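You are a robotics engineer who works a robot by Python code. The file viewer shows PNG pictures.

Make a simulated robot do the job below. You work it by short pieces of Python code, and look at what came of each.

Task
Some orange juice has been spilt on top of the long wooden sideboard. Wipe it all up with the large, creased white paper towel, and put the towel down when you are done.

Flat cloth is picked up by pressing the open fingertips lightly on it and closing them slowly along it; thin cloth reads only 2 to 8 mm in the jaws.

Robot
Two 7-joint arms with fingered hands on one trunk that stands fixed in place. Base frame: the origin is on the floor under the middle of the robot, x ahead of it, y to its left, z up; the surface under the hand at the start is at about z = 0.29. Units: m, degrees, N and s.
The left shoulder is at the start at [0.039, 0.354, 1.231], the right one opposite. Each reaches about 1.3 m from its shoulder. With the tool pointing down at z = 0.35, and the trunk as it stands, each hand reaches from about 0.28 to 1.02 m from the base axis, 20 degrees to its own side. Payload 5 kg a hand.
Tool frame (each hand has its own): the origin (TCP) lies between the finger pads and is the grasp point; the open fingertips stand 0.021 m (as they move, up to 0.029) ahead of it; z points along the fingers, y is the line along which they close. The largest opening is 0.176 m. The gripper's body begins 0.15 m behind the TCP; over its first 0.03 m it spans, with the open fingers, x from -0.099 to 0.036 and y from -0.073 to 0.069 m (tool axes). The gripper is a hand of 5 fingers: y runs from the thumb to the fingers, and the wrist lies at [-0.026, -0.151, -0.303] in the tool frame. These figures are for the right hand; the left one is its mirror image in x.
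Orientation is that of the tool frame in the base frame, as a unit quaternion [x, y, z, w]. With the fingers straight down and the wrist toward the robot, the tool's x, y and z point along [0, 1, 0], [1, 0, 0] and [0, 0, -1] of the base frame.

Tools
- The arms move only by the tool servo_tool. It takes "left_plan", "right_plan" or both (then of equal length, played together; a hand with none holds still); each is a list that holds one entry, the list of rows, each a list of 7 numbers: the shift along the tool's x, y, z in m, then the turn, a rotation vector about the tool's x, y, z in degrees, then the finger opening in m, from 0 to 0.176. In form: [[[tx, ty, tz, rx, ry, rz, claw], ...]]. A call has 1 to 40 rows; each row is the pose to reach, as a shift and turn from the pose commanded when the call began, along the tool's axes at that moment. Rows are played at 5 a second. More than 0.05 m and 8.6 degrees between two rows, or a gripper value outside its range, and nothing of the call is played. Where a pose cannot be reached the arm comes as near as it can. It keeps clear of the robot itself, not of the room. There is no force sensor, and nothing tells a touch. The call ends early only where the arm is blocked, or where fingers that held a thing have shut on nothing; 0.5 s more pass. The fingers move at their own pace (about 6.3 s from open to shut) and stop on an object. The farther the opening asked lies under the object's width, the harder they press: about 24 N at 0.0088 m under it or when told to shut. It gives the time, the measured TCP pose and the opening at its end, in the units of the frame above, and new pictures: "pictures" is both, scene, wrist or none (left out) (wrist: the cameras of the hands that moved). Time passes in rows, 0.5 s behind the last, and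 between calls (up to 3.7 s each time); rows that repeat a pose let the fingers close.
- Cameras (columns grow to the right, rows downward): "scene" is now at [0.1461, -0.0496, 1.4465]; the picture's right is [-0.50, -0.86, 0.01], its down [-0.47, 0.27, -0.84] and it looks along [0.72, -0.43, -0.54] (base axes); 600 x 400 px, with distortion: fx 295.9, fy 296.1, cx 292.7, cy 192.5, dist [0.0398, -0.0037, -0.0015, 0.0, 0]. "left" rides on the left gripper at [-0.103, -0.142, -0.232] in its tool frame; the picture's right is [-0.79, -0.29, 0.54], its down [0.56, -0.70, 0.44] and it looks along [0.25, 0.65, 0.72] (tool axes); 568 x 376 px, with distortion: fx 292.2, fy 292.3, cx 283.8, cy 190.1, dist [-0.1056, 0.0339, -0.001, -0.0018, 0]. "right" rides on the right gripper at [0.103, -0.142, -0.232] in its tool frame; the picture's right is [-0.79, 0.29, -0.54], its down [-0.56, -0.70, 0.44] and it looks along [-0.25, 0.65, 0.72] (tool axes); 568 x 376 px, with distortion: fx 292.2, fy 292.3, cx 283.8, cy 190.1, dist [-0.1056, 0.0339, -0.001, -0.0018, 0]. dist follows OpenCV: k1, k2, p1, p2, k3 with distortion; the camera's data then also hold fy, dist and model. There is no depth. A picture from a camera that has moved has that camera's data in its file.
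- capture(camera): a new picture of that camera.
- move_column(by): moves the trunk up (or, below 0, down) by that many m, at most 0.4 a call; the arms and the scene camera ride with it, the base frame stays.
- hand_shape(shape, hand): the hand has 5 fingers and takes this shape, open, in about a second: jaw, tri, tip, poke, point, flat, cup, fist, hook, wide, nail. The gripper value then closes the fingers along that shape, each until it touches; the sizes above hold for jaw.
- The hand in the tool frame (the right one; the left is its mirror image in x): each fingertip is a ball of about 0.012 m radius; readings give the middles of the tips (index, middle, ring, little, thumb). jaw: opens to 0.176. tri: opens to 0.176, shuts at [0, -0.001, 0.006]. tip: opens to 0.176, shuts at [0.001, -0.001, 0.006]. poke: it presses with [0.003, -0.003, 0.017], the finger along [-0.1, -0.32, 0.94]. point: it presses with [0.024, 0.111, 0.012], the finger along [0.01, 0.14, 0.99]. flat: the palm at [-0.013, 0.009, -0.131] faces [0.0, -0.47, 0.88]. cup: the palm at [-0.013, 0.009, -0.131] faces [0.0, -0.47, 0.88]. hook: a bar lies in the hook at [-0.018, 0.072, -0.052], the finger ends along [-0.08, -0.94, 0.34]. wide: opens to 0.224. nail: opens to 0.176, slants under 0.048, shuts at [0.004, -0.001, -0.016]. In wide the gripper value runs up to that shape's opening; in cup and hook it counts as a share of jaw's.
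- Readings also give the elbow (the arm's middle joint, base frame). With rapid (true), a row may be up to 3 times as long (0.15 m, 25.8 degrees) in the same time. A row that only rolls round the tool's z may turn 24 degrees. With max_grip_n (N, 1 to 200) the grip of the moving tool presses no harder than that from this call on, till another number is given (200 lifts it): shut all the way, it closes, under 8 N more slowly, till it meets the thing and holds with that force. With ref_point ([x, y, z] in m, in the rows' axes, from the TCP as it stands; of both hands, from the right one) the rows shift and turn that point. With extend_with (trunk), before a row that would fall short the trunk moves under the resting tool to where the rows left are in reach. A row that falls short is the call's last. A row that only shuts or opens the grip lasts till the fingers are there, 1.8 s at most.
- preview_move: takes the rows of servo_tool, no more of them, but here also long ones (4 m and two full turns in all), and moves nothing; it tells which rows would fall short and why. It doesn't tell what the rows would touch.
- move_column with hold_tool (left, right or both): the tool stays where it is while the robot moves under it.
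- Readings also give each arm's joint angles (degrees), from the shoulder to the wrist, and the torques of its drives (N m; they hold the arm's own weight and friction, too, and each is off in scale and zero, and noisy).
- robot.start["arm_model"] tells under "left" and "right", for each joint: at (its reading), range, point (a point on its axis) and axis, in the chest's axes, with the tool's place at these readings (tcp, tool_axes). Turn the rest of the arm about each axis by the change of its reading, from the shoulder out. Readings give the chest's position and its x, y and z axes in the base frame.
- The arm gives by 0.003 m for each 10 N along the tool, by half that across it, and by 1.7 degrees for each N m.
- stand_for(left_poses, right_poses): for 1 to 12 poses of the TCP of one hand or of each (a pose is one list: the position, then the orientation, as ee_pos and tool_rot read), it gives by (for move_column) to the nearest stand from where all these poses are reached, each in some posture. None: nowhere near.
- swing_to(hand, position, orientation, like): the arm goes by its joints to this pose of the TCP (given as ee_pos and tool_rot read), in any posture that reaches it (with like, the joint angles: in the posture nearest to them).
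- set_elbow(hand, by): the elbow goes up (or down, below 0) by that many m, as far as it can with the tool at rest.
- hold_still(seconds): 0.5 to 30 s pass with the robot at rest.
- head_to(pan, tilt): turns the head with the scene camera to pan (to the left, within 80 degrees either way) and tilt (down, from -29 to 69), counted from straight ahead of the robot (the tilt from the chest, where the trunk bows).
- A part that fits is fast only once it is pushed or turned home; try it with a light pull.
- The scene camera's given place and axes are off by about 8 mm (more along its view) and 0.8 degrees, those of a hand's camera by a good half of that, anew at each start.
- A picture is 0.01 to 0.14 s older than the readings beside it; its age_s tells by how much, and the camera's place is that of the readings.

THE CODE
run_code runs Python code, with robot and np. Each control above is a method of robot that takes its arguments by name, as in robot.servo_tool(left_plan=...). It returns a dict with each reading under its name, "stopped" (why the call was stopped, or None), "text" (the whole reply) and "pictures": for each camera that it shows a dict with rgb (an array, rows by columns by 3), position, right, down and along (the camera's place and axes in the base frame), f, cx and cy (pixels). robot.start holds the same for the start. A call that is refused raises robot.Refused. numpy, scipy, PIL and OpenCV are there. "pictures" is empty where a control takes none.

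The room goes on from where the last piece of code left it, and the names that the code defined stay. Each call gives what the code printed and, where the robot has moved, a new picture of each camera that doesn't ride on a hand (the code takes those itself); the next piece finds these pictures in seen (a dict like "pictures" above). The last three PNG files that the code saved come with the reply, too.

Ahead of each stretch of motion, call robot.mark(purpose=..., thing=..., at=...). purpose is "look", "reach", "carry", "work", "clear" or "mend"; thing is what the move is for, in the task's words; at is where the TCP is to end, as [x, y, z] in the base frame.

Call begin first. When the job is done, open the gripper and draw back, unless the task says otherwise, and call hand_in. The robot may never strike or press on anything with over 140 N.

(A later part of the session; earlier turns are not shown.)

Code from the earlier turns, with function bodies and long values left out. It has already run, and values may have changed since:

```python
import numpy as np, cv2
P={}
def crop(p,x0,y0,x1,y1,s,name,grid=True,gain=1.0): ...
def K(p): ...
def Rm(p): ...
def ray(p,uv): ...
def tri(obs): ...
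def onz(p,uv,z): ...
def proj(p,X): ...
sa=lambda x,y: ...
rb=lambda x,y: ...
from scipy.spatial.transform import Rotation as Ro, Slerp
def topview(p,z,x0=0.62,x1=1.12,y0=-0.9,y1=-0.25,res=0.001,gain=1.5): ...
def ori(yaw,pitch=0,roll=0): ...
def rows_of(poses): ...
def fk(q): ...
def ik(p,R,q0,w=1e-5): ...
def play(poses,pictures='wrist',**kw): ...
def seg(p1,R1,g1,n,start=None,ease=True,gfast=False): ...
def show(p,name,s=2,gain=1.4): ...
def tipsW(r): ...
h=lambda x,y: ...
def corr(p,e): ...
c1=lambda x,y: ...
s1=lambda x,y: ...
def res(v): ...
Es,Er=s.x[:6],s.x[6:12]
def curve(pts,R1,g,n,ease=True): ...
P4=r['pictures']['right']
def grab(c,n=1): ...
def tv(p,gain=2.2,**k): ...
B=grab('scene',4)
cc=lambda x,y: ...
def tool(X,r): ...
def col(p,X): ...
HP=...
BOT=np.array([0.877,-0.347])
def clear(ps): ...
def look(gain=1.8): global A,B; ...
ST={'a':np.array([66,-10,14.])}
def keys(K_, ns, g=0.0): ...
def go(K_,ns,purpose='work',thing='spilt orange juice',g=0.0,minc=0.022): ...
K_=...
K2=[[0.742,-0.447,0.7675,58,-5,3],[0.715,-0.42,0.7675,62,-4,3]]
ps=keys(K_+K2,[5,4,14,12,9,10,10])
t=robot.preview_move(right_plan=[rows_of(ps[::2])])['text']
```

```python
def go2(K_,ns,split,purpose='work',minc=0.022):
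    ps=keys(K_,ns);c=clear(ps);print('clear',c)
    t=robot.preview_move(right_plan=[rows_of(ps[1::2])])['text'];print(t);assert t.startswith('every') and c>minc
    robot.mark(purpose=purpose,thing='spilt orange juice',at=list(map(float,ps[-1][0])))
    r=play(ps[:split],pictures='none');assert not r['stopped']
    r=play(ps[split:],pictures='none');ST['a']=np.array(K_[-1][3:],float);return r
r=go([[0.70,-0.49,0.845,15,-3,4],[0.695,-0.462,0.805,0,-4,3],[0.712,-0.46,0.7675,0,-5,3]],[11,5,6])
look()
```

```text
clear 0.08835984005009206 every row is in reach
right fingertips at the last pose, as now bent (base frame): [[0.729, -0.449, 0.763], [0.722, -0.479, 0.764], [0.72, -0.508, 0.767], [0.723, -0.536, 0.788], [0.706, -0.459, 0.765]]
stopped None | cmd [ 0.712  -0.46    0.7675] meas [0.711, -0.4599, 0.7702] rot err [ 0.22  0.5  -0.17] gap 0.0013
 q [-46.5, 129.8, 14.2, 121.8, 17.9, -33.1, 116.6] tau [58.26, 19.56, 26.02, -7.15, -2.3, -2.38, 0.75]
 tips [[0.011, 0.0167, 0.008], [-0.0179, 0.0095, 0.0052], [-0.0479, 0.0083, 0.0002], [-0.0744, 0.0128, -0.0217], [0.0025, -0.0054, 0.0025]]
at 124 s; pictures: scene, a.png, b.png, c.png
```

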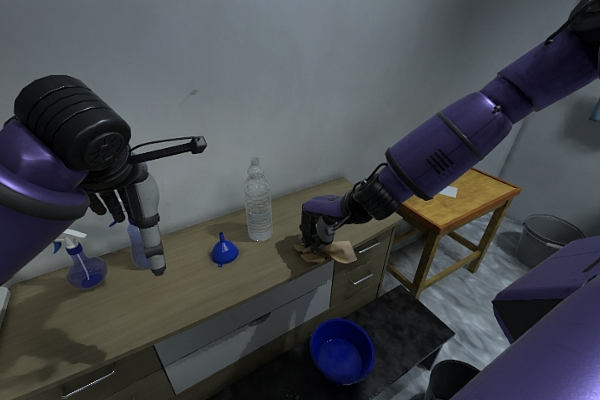

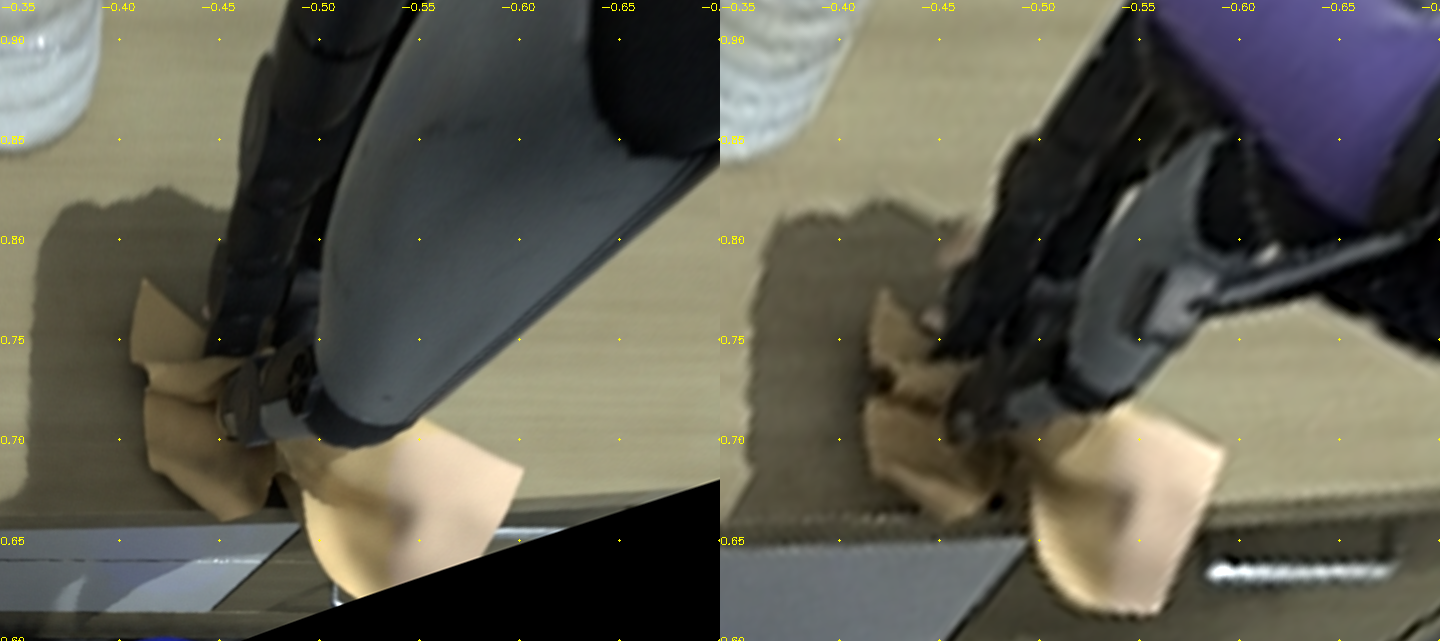

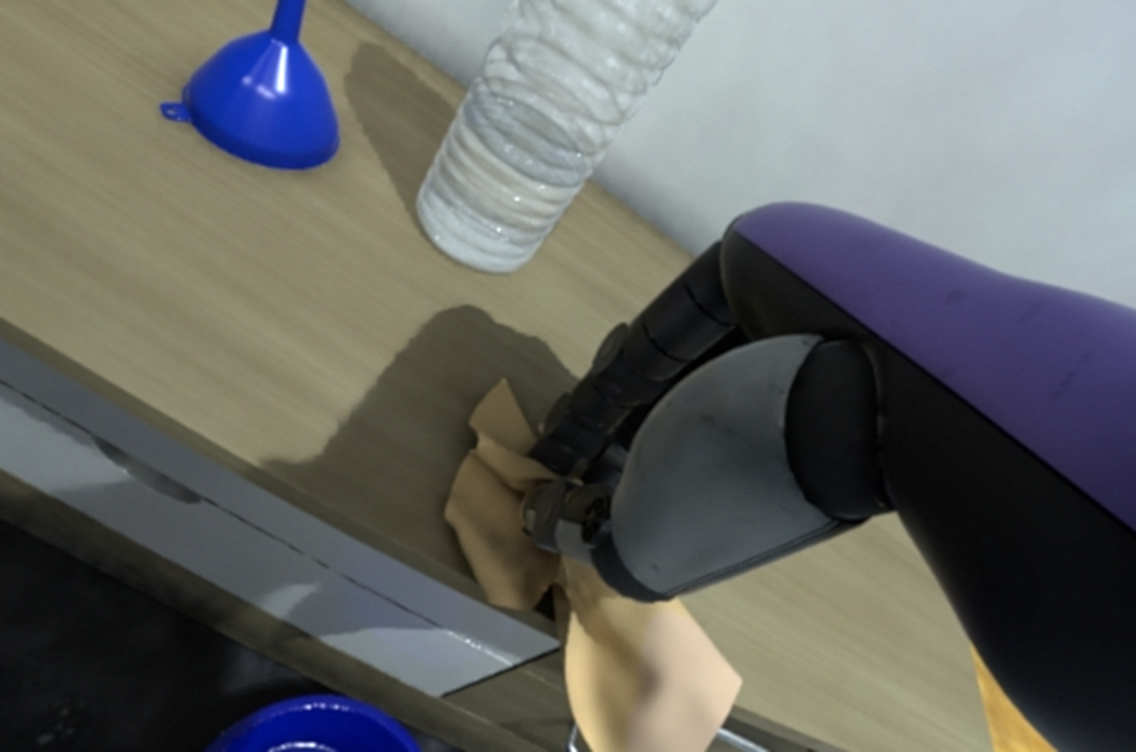

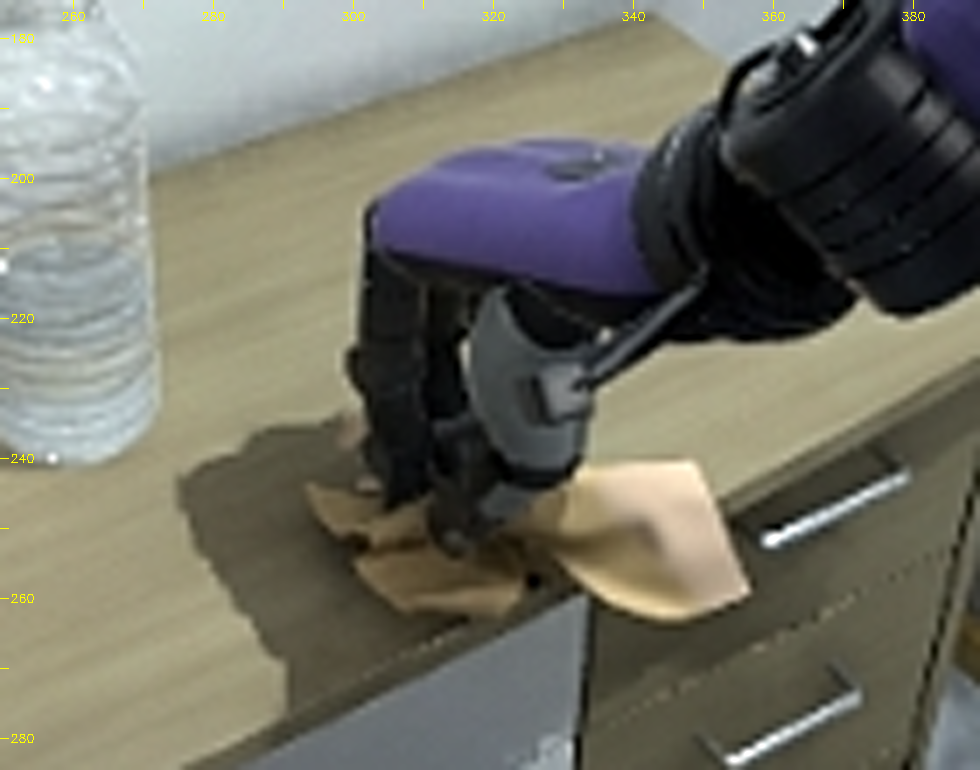

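```python
r=go2([[0.775,-0.464,0.7675,0,-5,3],[0.82,-0.470,0.7675,-3,-5,3],[0.865,-0.478,0.7675,-8,-5,3]],[30,25,22],40)
look()
```

```text
clear 0.044055481686412434
every row is in reach
right fingertips at the last pose, as now bent (base frame): [[0.883, -0.469, 0.763], [0.872, -0.498, 0.764], [0.866, -0.527, 0.767], [0.865, -0.555, 0.788], [0.859, -0.475, 0.765]]
stopped None | cmd [ 0.7932 -0.466   0.7675] meas [0.7918, -0.4656, 0.7696] rot err [-0.16  0.45 -0.37] gap 0.0013
 q [-50.6, 135.8, 17.2, 111.0, 22.3, -26.8, 116.9] tau [63.06, 18.94, 24.9, -12.93, -1.52, -2.13, 0.77]
 tips [[0.011, 0.0167, 0.008], [-0.0179, 0.0095, 0.0052], [-0.0479, 0.0083, 0.0002], [-0.0744, 0.0128, -0.0217], [0.0025, -0.0054, 0.0025]]
stopped None | cmd [ 0.865  -0.478   0.7675] meas [0.8643, -0.4785, 0.7701] rot err [-0.03  0.54 -0.46] gap 0.0015
 q [-56.8, 137.7, 25.0, 101.1, 36.9, -28.7, 107.8] tau [70.37, 15.78, 23.43, -13.31, -2.18, -1.52, 0.41]
 tips [[0.011, 0.0158, 0.0089], [-0.0179, 0.0095, 0.0052], [-0.0479, 0.0083, 0.0002], [-0.0744, 0.0128, -0.0217], [0.0025, -0.0054, 0.0025]]
at 141 s; pictures: scene, a.png, b.png, c.png
```

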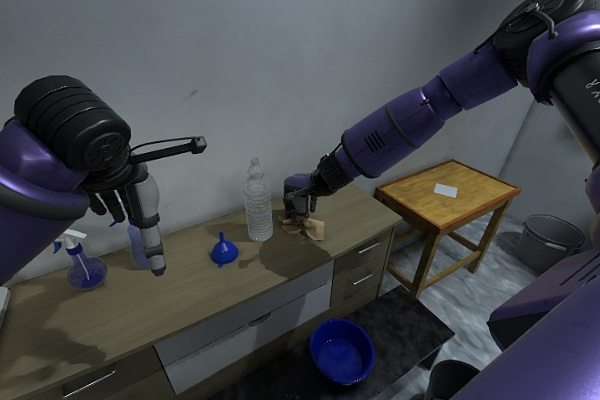

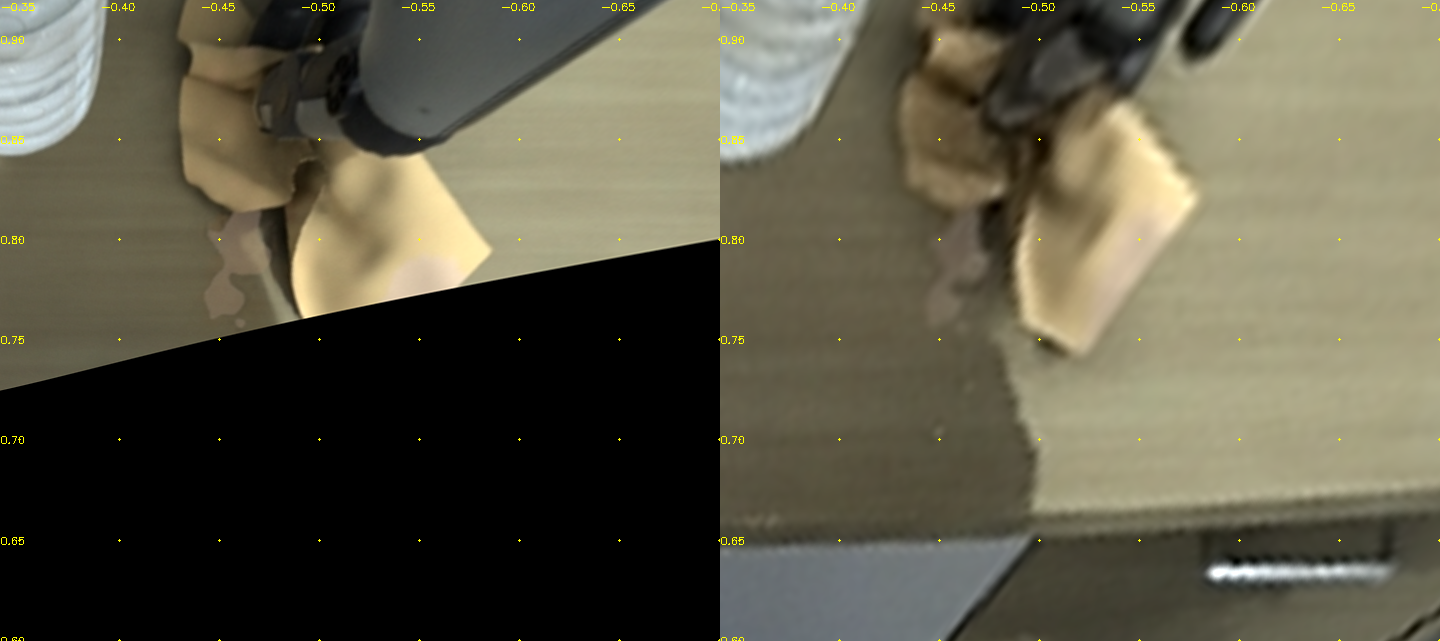

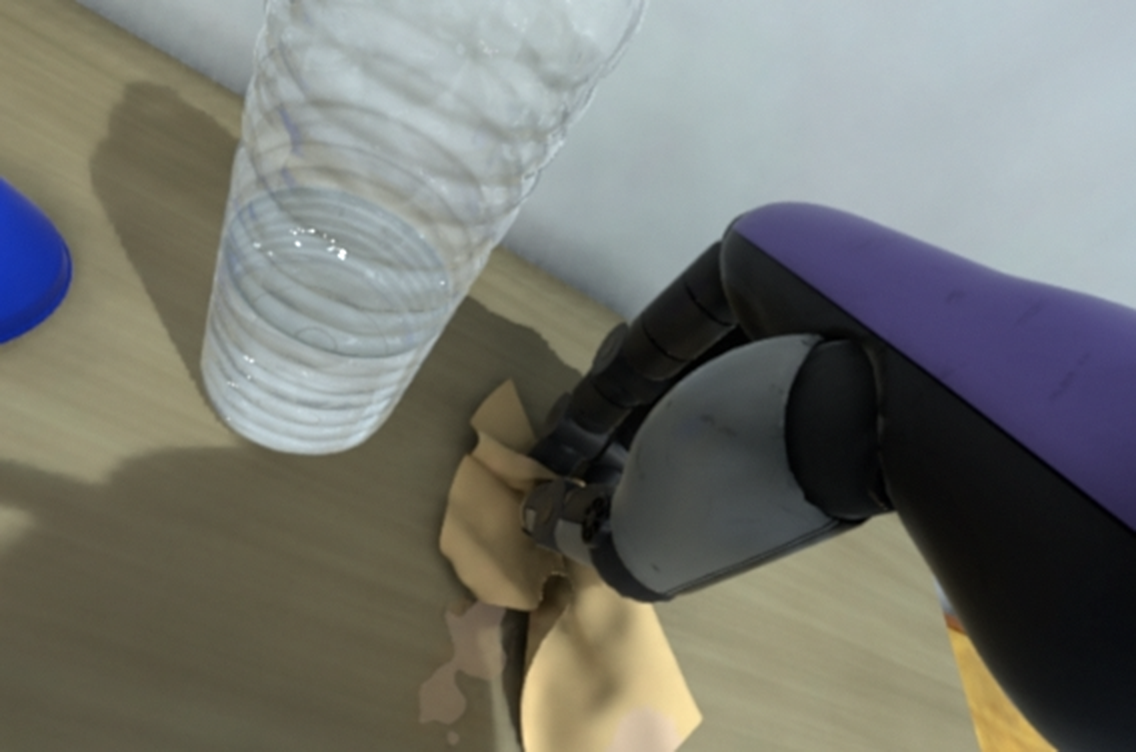

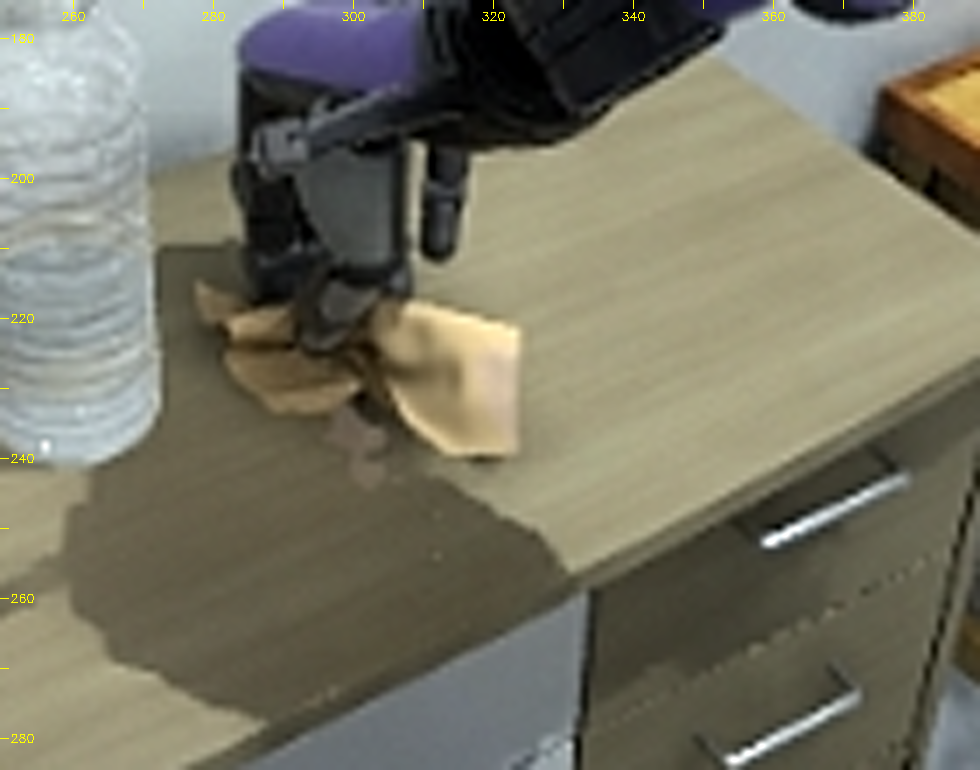

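```python
for yaw,pit,rol in [(100,0,3),(110,0,3),(120,0,3),(120,5,0),(130,5,0),(110,5,10),(120,10,10)]:
    K_=[[0.85,-0.50,0.83,5,-4,3],[0.75,-0.57,0.86,yaw-30,pit,rol],[0.73,-0.50,0.80,yaw,pit,rol],[0.725,-0.48,0.775,yaw,pit,rol],[0.715,-0.36,0.775,yaw,pit,rol]]
    ps=keys(K_,[4,8,5,2,8]);print(yaw,pit,rol,round(clear(ps),3),robot.preview_move(right_plan=[rows_of(ps)])['text'].split('\n')[0])
```

```text
100 0 3 0.006 every row is in reach
110 0 3 0.0 every row is in reach
120 0 3 -0.01 right hand would fall short: row 24, 25, 26, 27 (row 24: joint 1, 2 at its end (1 is at the shoulder); short by 0.019 m and 0.0 degrees; another posture of the arm reaches the last pose; with extend_with the robot looks for a place from which the rows are in reach)
120 5 0 0.001 every row is in reach
130 5 0 -0.004 right hand would fall short: row 26, 27 (row 26: joint 1, 2 at its end (1 is at the shoulder); short by 0.011 m and 0.0 degrees; another posture of the arm reaches the last pose; with extend_with the robot looks for a place from which the rows are in reach)
110 5 10 -0.03 right hand would fall short: row 22, 23, 24, 25, 26, 27 (row 22: joint 1, 2 at its end (1 is at the shoulder); short by 0.02 m and 0.0 degrees; another posture of the arm reaches the last pose; with extend_with the robot looks for a place from which the rows are in reach)
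120 10 10 -0.036 right hand would fall short: row 20, 21, 22, 23, 24, 25, 26, 27 (row 20: joint 1, 2 at its end (1 is at the shoulder); short by 0.014 m and 1.0 degrees; another posture of the arm reaches the last pose; with extend_with the robot looks for a place from which the rows are in reach)
at 141 s; pictures: scene
```

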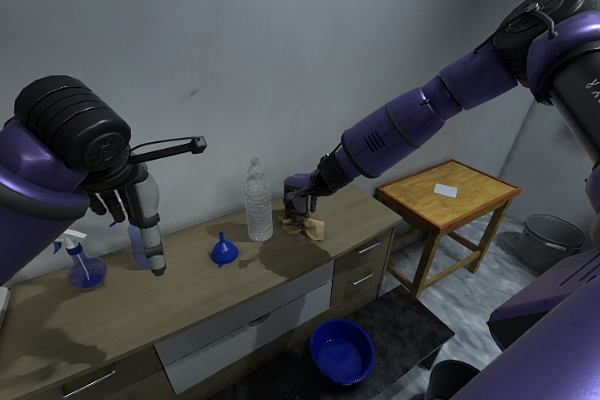

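```python
r=go([[0.852,-0.505,0.83,2,-4,3],[0.725,-0.565,0.86,85,0,5]],[6,14])
look()
```

```text
clear 0.05173914964757098 every row is in reach
right fingertips at the last pose, as now bent (base frame): [[0.714, -0.548, 0.854], [0.744, -0.557, 0.854], [0.773, -0.561, 0.857], [0.802, -0.559, 0.876], [0.722, -0.571, 0.858]]
stopped None | cmd [ 0.725 -0.565  0.86 ] meas [0.7243, -0.5651, 0.8621] rot err [-0.36  0.06  0.15] gap 0.0015
 q [-49.7, 136.1, 13.0, 76.4, -1.9, 63.1, 72.9] tau [67.32, 22.43, 21.74, -19.07, 5.31, 2.29, 0.94]
 tips [[0.011, 0.0158, 0.0089], [-0.0179, 0.0095, 0.0052], [-0.0479, 0.0083, 0.0002], [-0.0744, 0.0128, -0.0217], [0.0011, -0.006, 0.003]]
at 145 s; pictures: scene, a.png, b.png, c.png
```

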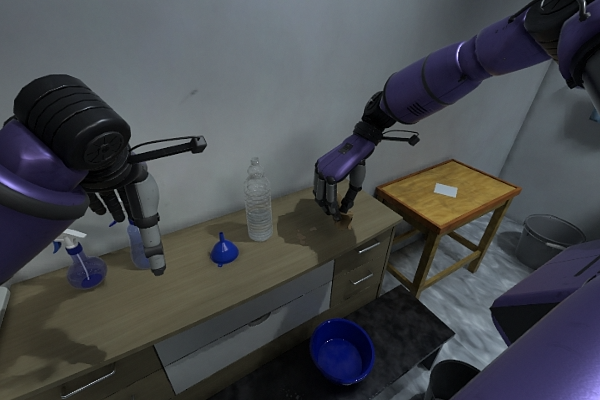

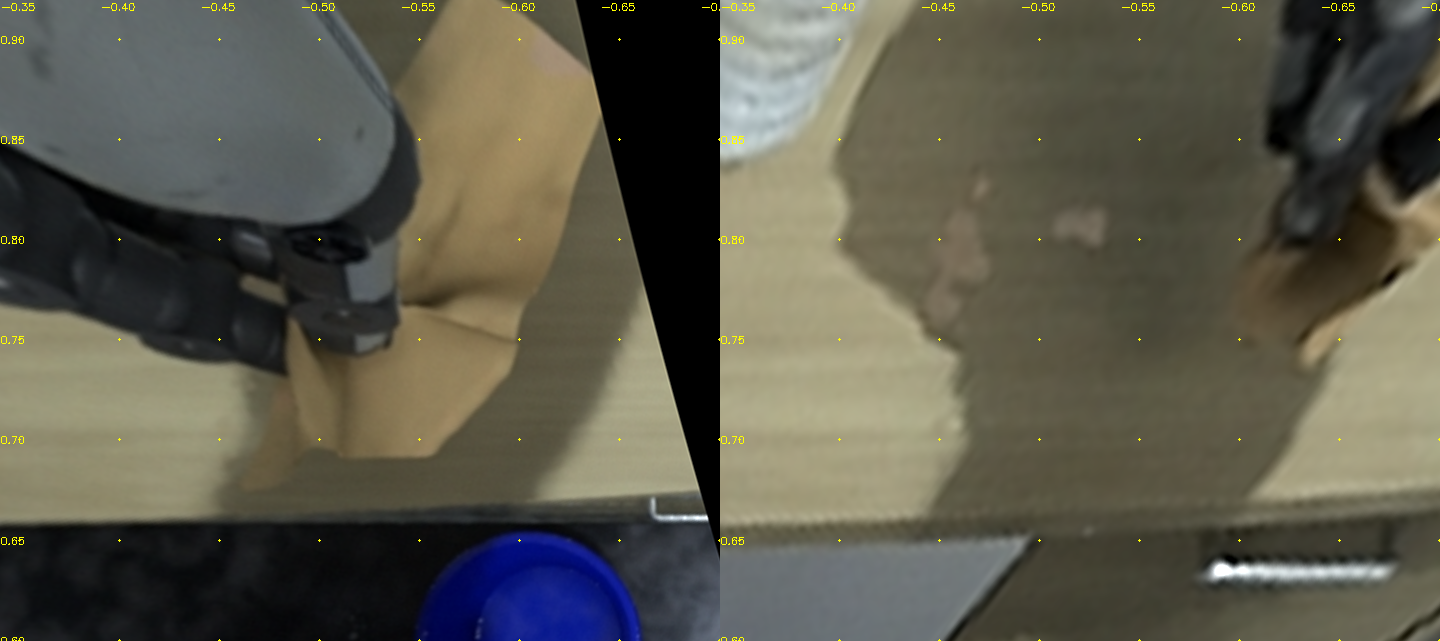

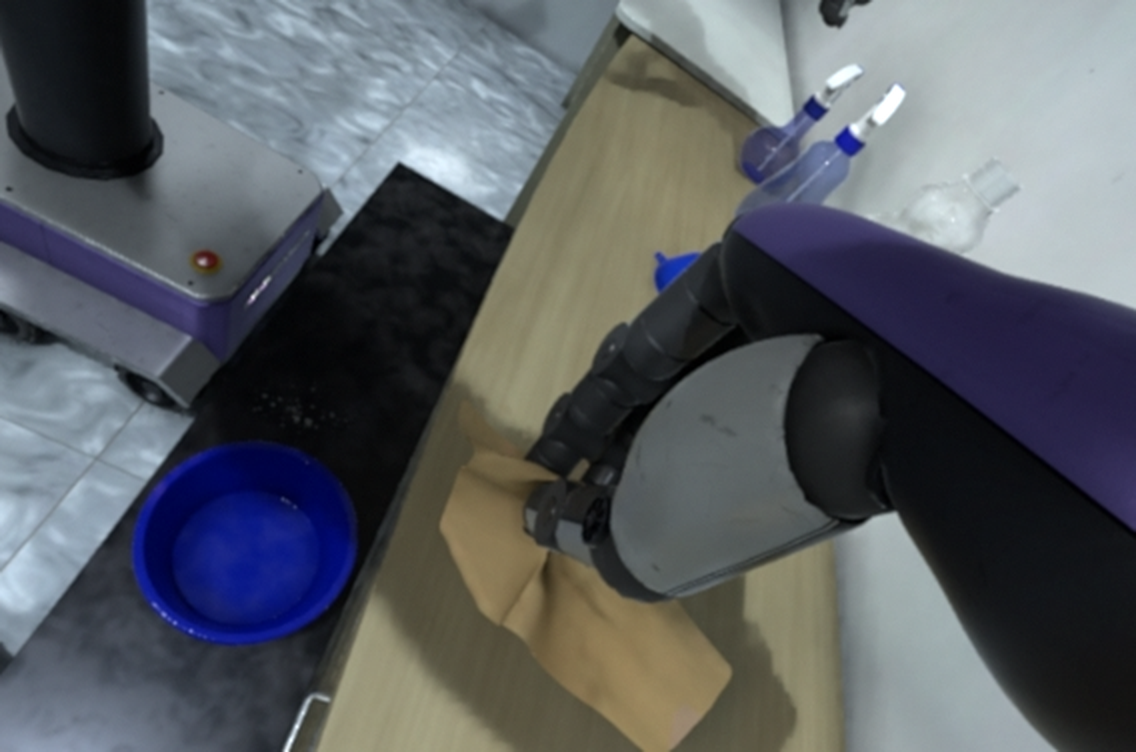

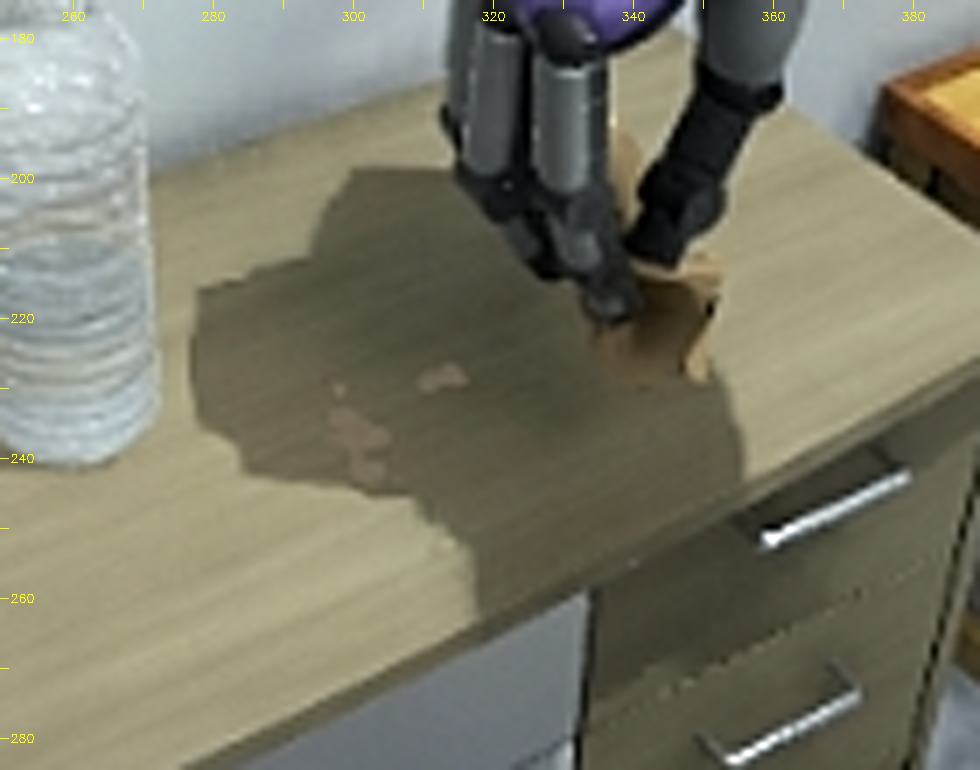

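```python
r=go([[0.700,-0.412,0.84,90,-13,3],[0.703,-0.420,0.808,90,-13,3],[0.722,-0.455,0.778,89,-12,5],[0.738,-0.482,0.7695,88,-10,7]],[11,4,9,9],minc=0.018)
look()
```

```text
clear 0.029371118800138457 every row is in reach
right fingertips at the last pose, as now bent (base frame): [[0.726, -0.465, 0.767], [0.756, -0.472, 0.765], [0.786, -0.475, 0.766], [0.815, -0.474, 0.785], [0.736, -0.487, 0.767]]
stopped None | cmd [ 0.738  -0.482   0.7695] meas [0.7369, -0.4818, 0.7714] rot err [-0.45  0.1  -0.14] gap 0.0015
 q [-64.0, 143.5, 13.1, 69.4, 16.7, 66.9, 58.9] tau [72.43, 12.8, 16.35, -19.36, 5.06, 3.35, 1.02]
 tips [[0.011, 0.0158, 0.0089], [-0.0179, 0.0095, 0.0052], [-0.0479, 0.0083, 0.0002], [-0.0744, 0.0128, -0.0217], [0.0011, -0.006, 0.003]]
at 156 s; pictures: scene, a.png, b.png, c.png
```

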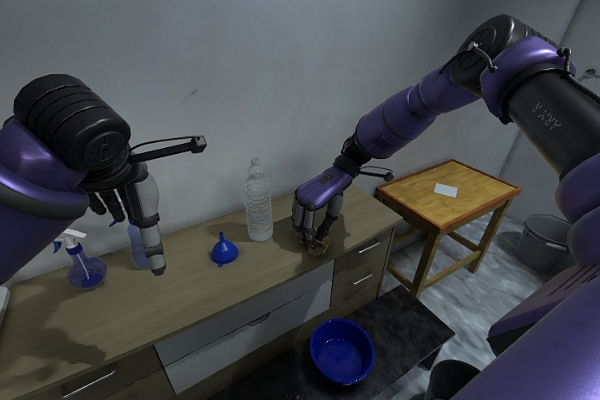

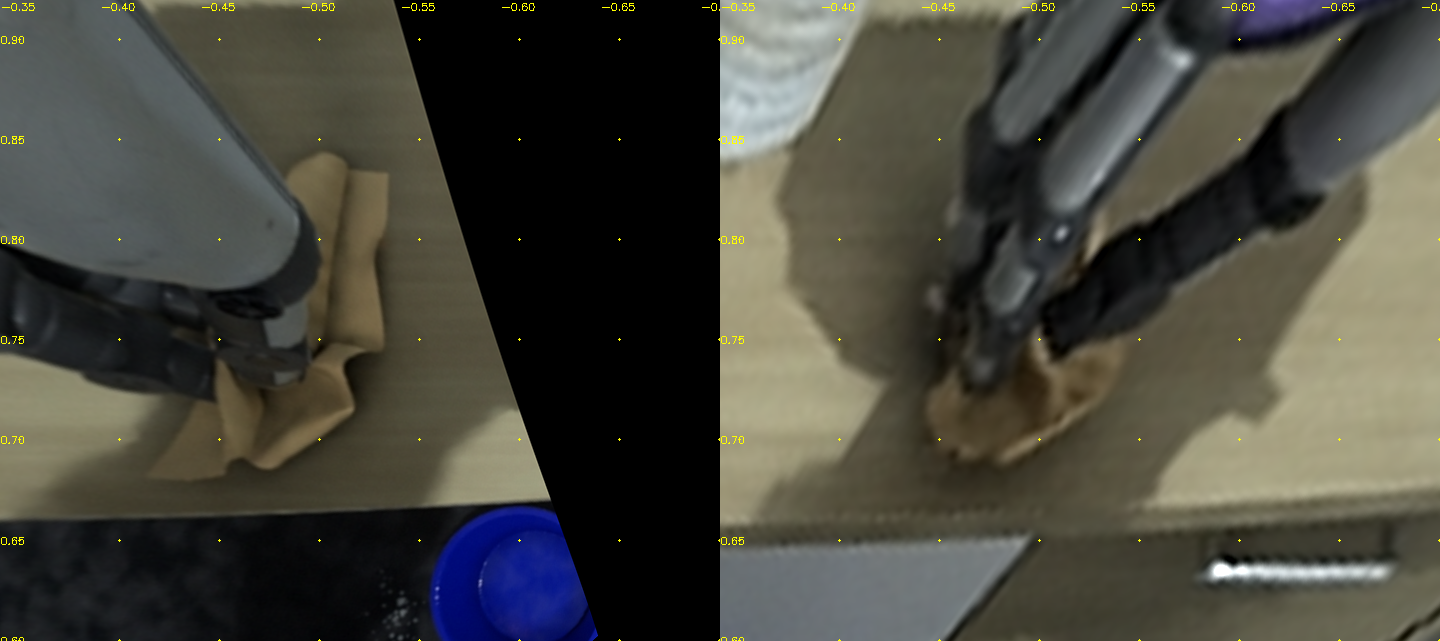

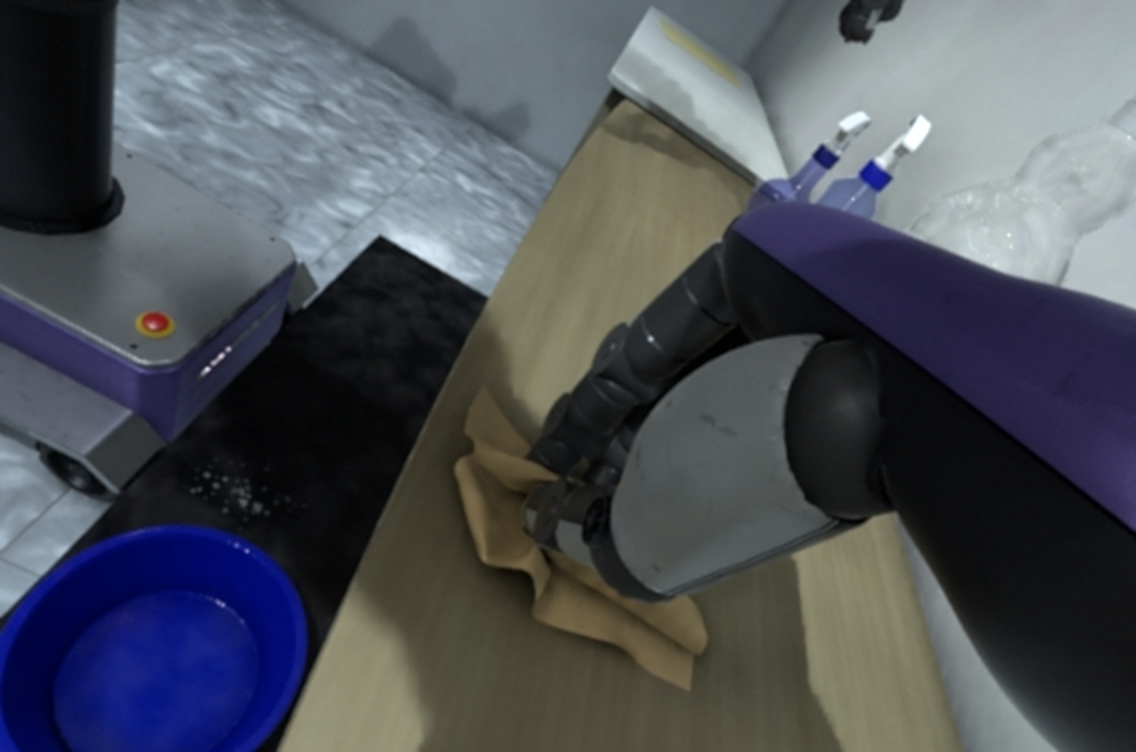

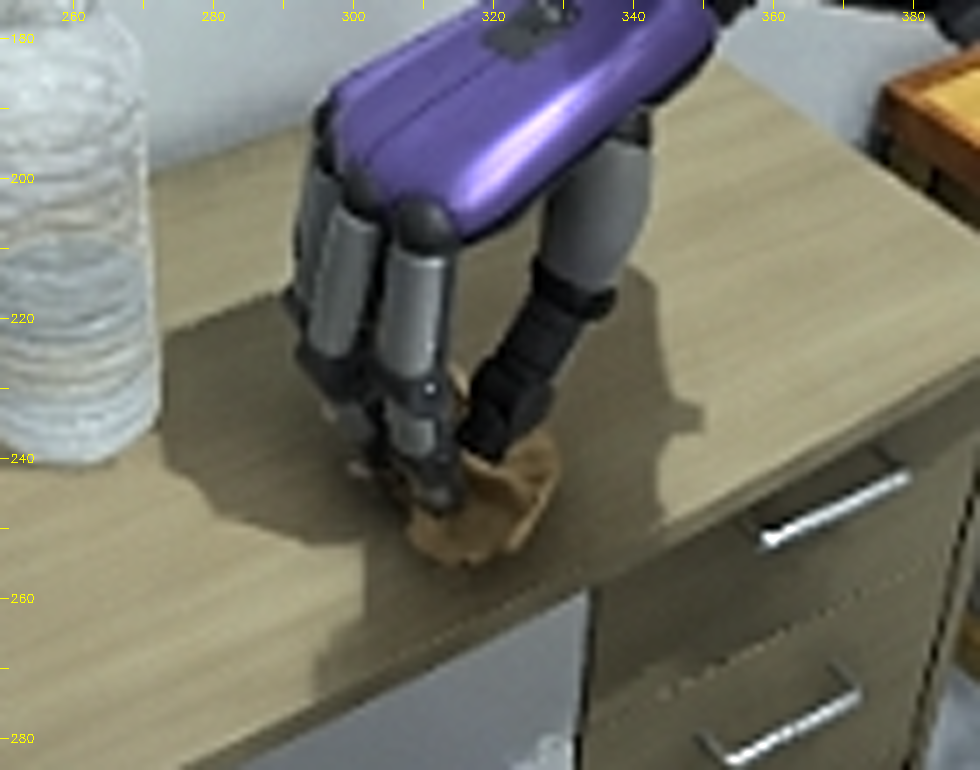

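```python
def on_toolx(p,uv,x,r):
    o,d=ray(p,uv);R=Ro.from_quat(r['right_tool_rot']).inv();o=R.apply(o-np.array(r['right_ee_pos']));d=R.apply(d);return o+d*(x-o[0])/d[0]
for uv in [(286,300),(295,240),(314,110),(297,352),(335,430)]:
    print(uv,[on_toolx(B,cc(*uv),x,r) for x in (-0.085,-0.07,-0.05)])
# bottle outline
pb=corr(P4,Er)
print('bottle top',tri([(corr(P['scene'],Es),(254.3,158.5)),(pb,h(997,58))]))
for K_ in ([[0.722,-0.432,0.7695,90,-14,5]],[[0.718,-0.425,0.7695,92,-14,4]],[[0.722,-0.43,0.7695,86,-20,4]]):
    ps=keys(K_,[25]);print(round(clear(ps),3),robot.preview_move(right_plan=[rows_of(ps)])['text'].split('\n')[0])
    p,R,g=ps[-1];W=p+R.apply(HP);i=np.argmin(np.linalg.norm(W[:,:2]-BOT,axis=1));print(HP[i],W[i])
```

```text
(286, 300) [array([-0.085 ,  0.0546, -0.0693]), array([-0.07  ,  0.0641, -0.0779]), array([-0.05  ,  0.0767, -0.0894])]
(295, 240) [array([-0.085 ,  0.0533, -0.101 ]), array([-0.07  ,  0.0627, -0.109 ]), array([-0.05  ,  0.0754, -0.1196])]
(314, 110) [array([-0.085 ,  0.0507, -0.1673]), array([-0.07  ,  0.0602, -0.1739]), array([-0.05  ,  0.0729, -0.1829])]
(297, 352) [array([-0.085 ,  0.0451, -0.0394]), array([-0.07  ,  0.0547, -0.0486]), array([-0.05  ,  0.0675, -0.0609])]
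(335, 430) [array([-0.085 ,  0.0172,  0.0097]), array([-0.07  ,  0.0273, -0.0004]), array([-0.05  ,  0.0409, -0.014 ])]
bottle top (array([ 0.8773, -0.3462,  1.0469]), [0.0012945093552128313, 0.0012945093552129108])
0.018 every row is in reach
[-0.088  0.058 -0.075] [ 0.8162 -0.3919  0.8486]
0.018 every row is in reach
[-0.088  0.058 -0.075] [ 0.8096 -0.3821  0.8502]
0.023 every row is in reach
[-0.088  0.053 -0.045] [ 0.8153 -0.3999  0.824 ]
at 161 s; pictures: scene
```

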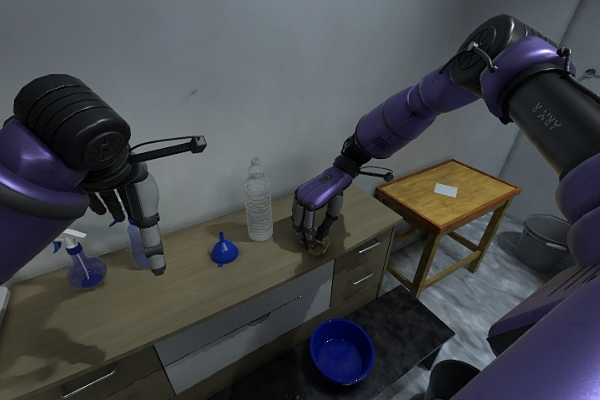

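```python
HP=np.array([[x,y+dy,z] for x,dy in [(-0.086,0),(-0.05,0.013),(-0.02,0.015),(0.025,0.013)] for y,z in [(0.012,0.0),(0.033,-0.04),(0.044,-0.07),(0.042,-0.10),(0.04,-0.167),(-0.01,-0.226),(-0.09,-0.3)]]+[[0.103,-0.142,-0.232],[0.027,-0.07,-0.12]])
r=go([[0.725,-0.468,0.82,89,-11,5],[0.698,-0.385,0.835,90,-13,3],[0.697,-0.372,0.808,90,-14,3],[0.712,-0.405,0.778,89,-15,4],[0.727,-0.432,0.7685,88,-16,5]],[5,6,3,8,9],minc=0.02)
r=robot.hold_still(seconds=10)
look()
```

```text
clear 0.0230346177101831 every row is in reach
right fingertips at the last pose, as now bent (base frame): [[0.716, -0.414, 0.767], [0.746, -0.421, 0.766], [0.775, -0.425, 0.768], [0.804, -0.426, 0.788], [0.725, -0.437, 0.765]]
stopped None | cmd [ 0.727  -0.432   0.7685] meas [0.7271, -0.4293, 0.7715] rot err [-0.47 -0.04 -0.28] gap 0.0015
 q [-64.3, 141.4, 16.0, 74.7, 19.9, 63.8, 54.9] tau [70.68, 12.18, 16.75, -16.91, 4.53, 3.17, 0.81]
 tips [[0.011, 0.0158, 0.0089], [-0.0179, 0.0095, 0.0052], [-0.0479, 0.0083, 0.0002], [-0.0758, 0.012, -0.0218], [0.0011, -0.006, 0.003]]
at 182 s; pictures: scene, a.png, b.png, c.png
```

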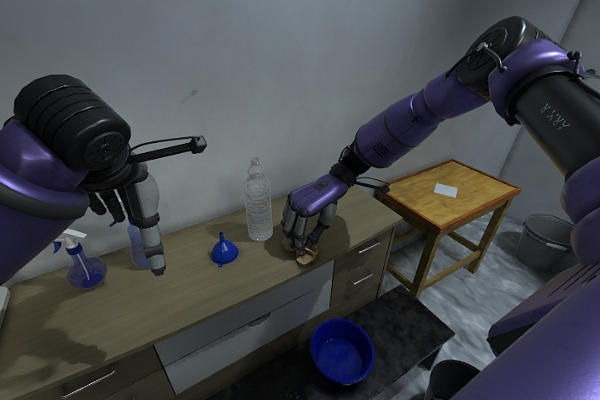

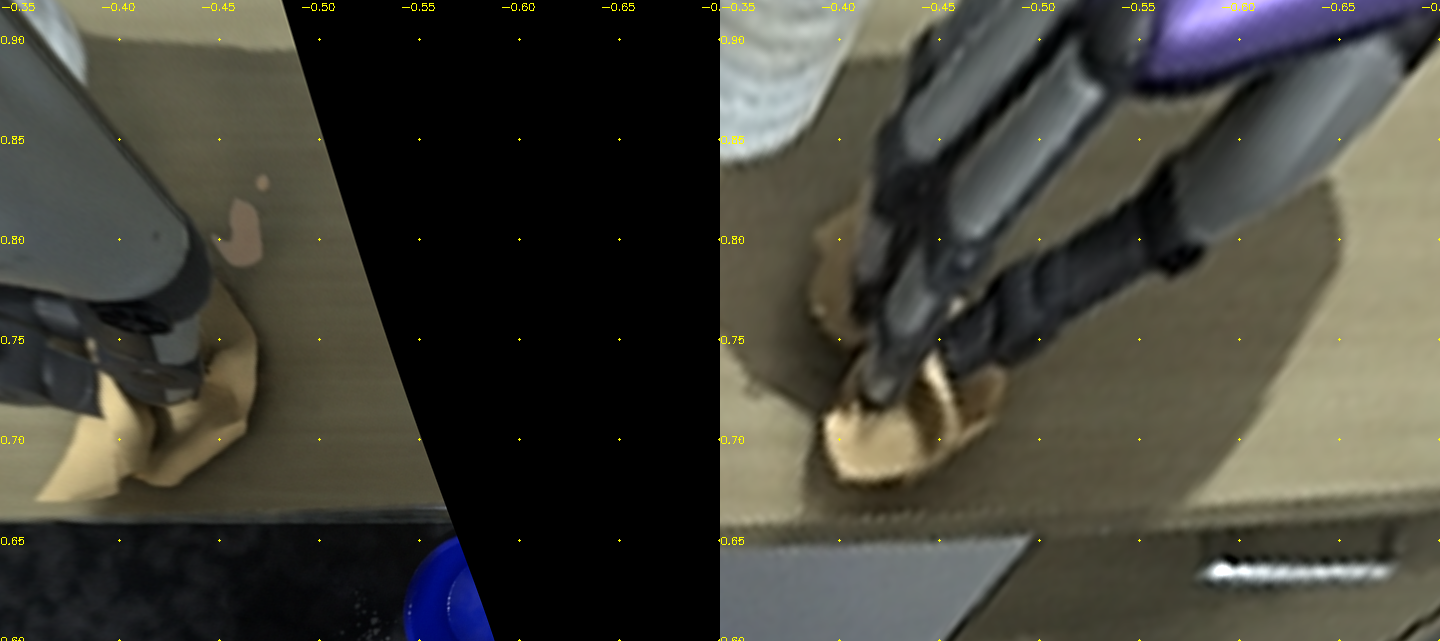

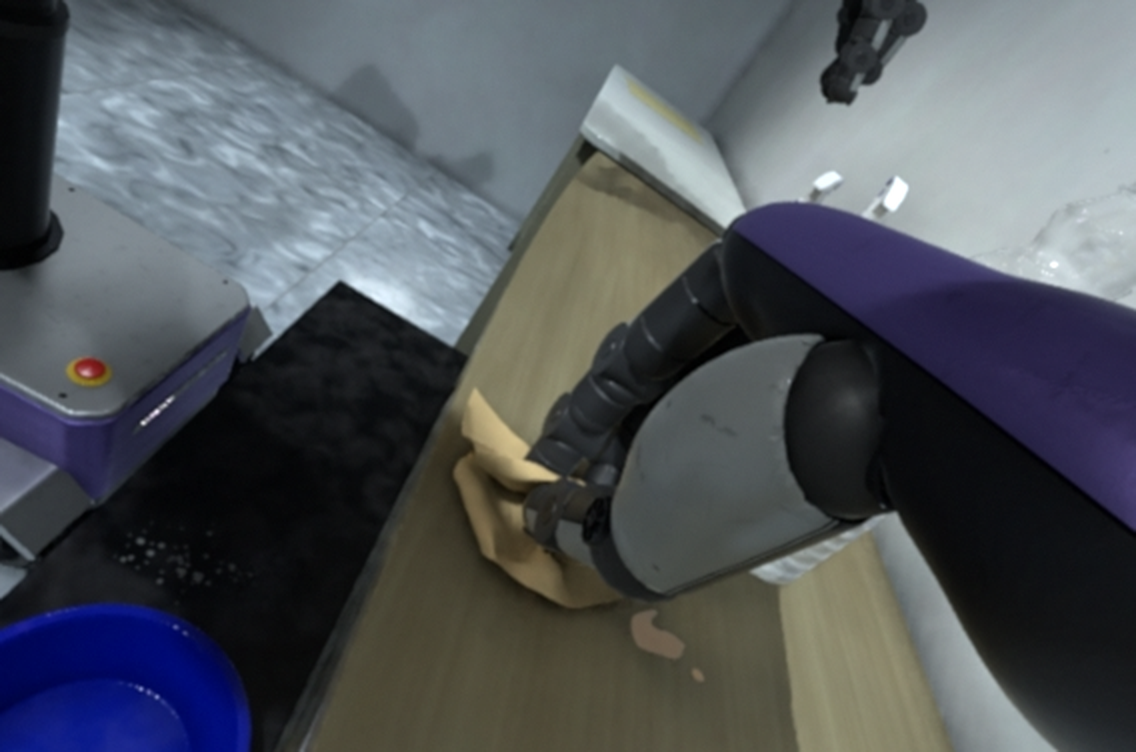

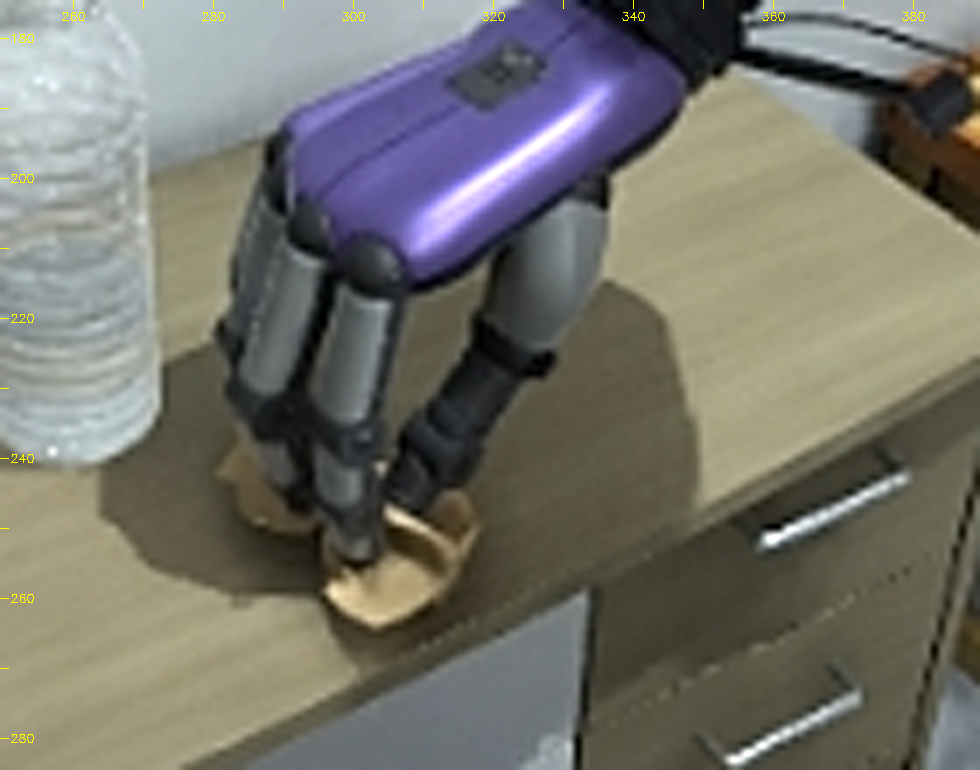

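```python
r=go2([[0.755,-0.460,0.769,84,-14,5],[0.772,-0.488,0.769,80,-11,6],[0.777,-0.525,0.769,76,-8,6],[0.777,-0.575,0.769,72,-6,5]],[18,22,22,16],40,minc=0.02)
look()
```

```text
clear 0.027300616495333788
every row is in reach
right fingertips at the last pose, as now bent (base frame): [[0.771, -0.556, 0.765], [0.798, -0.571, 0.764], [0.825, -0.582, 0.767], [0.853, -0.589, 0.786], [0.774, -0.58, 0.766]]
stopped None | cmd [ 0.772 -0.488  0.769] meas [0.7712, -0.4876, 0.7711] rot err [-0.09  0.31 -0.17] gap 0.0015
 q [-64.1, 146.2, 7.4, 67.7, 28.1, 64.9, 57.5] tau [73.91, 14.43, 13.38, -20.64, 4.98, 3.64, 0.86]
 tips [[0.011, 0.0158, 0.0089], [-0.0179, 0.0095, 0.0052], [-0.0479, 0.0083, 0.0002], [-0.0758, 0.012, -0.0218], [0.0011, -0.006, 0.003]]
stopped None | cmd [ 0.777 -0.575  0.769] meas [0.7776, -0.575, 0.7703] rot err [-0.24  0.31 -0.32] gap 0.0014
 q [-62.8, 137.8, 12.6, 66.4, 15.9, 59.7, 67.0] tau [70.07, 16.6, 16.71, -20.92, 4.51, 2.51, 1.07]
 tips [[0.011, 0.0158, 0.0089], [-0.0179, 0.0095, 0.0052], [-0.0479, 0.0083, 0.0002], [-0.0758, 0.012, -0.0218], [0.0011, -0.006, 0.003]]
at 198 s; pictures: scene, a.png, b.png, c.png
```

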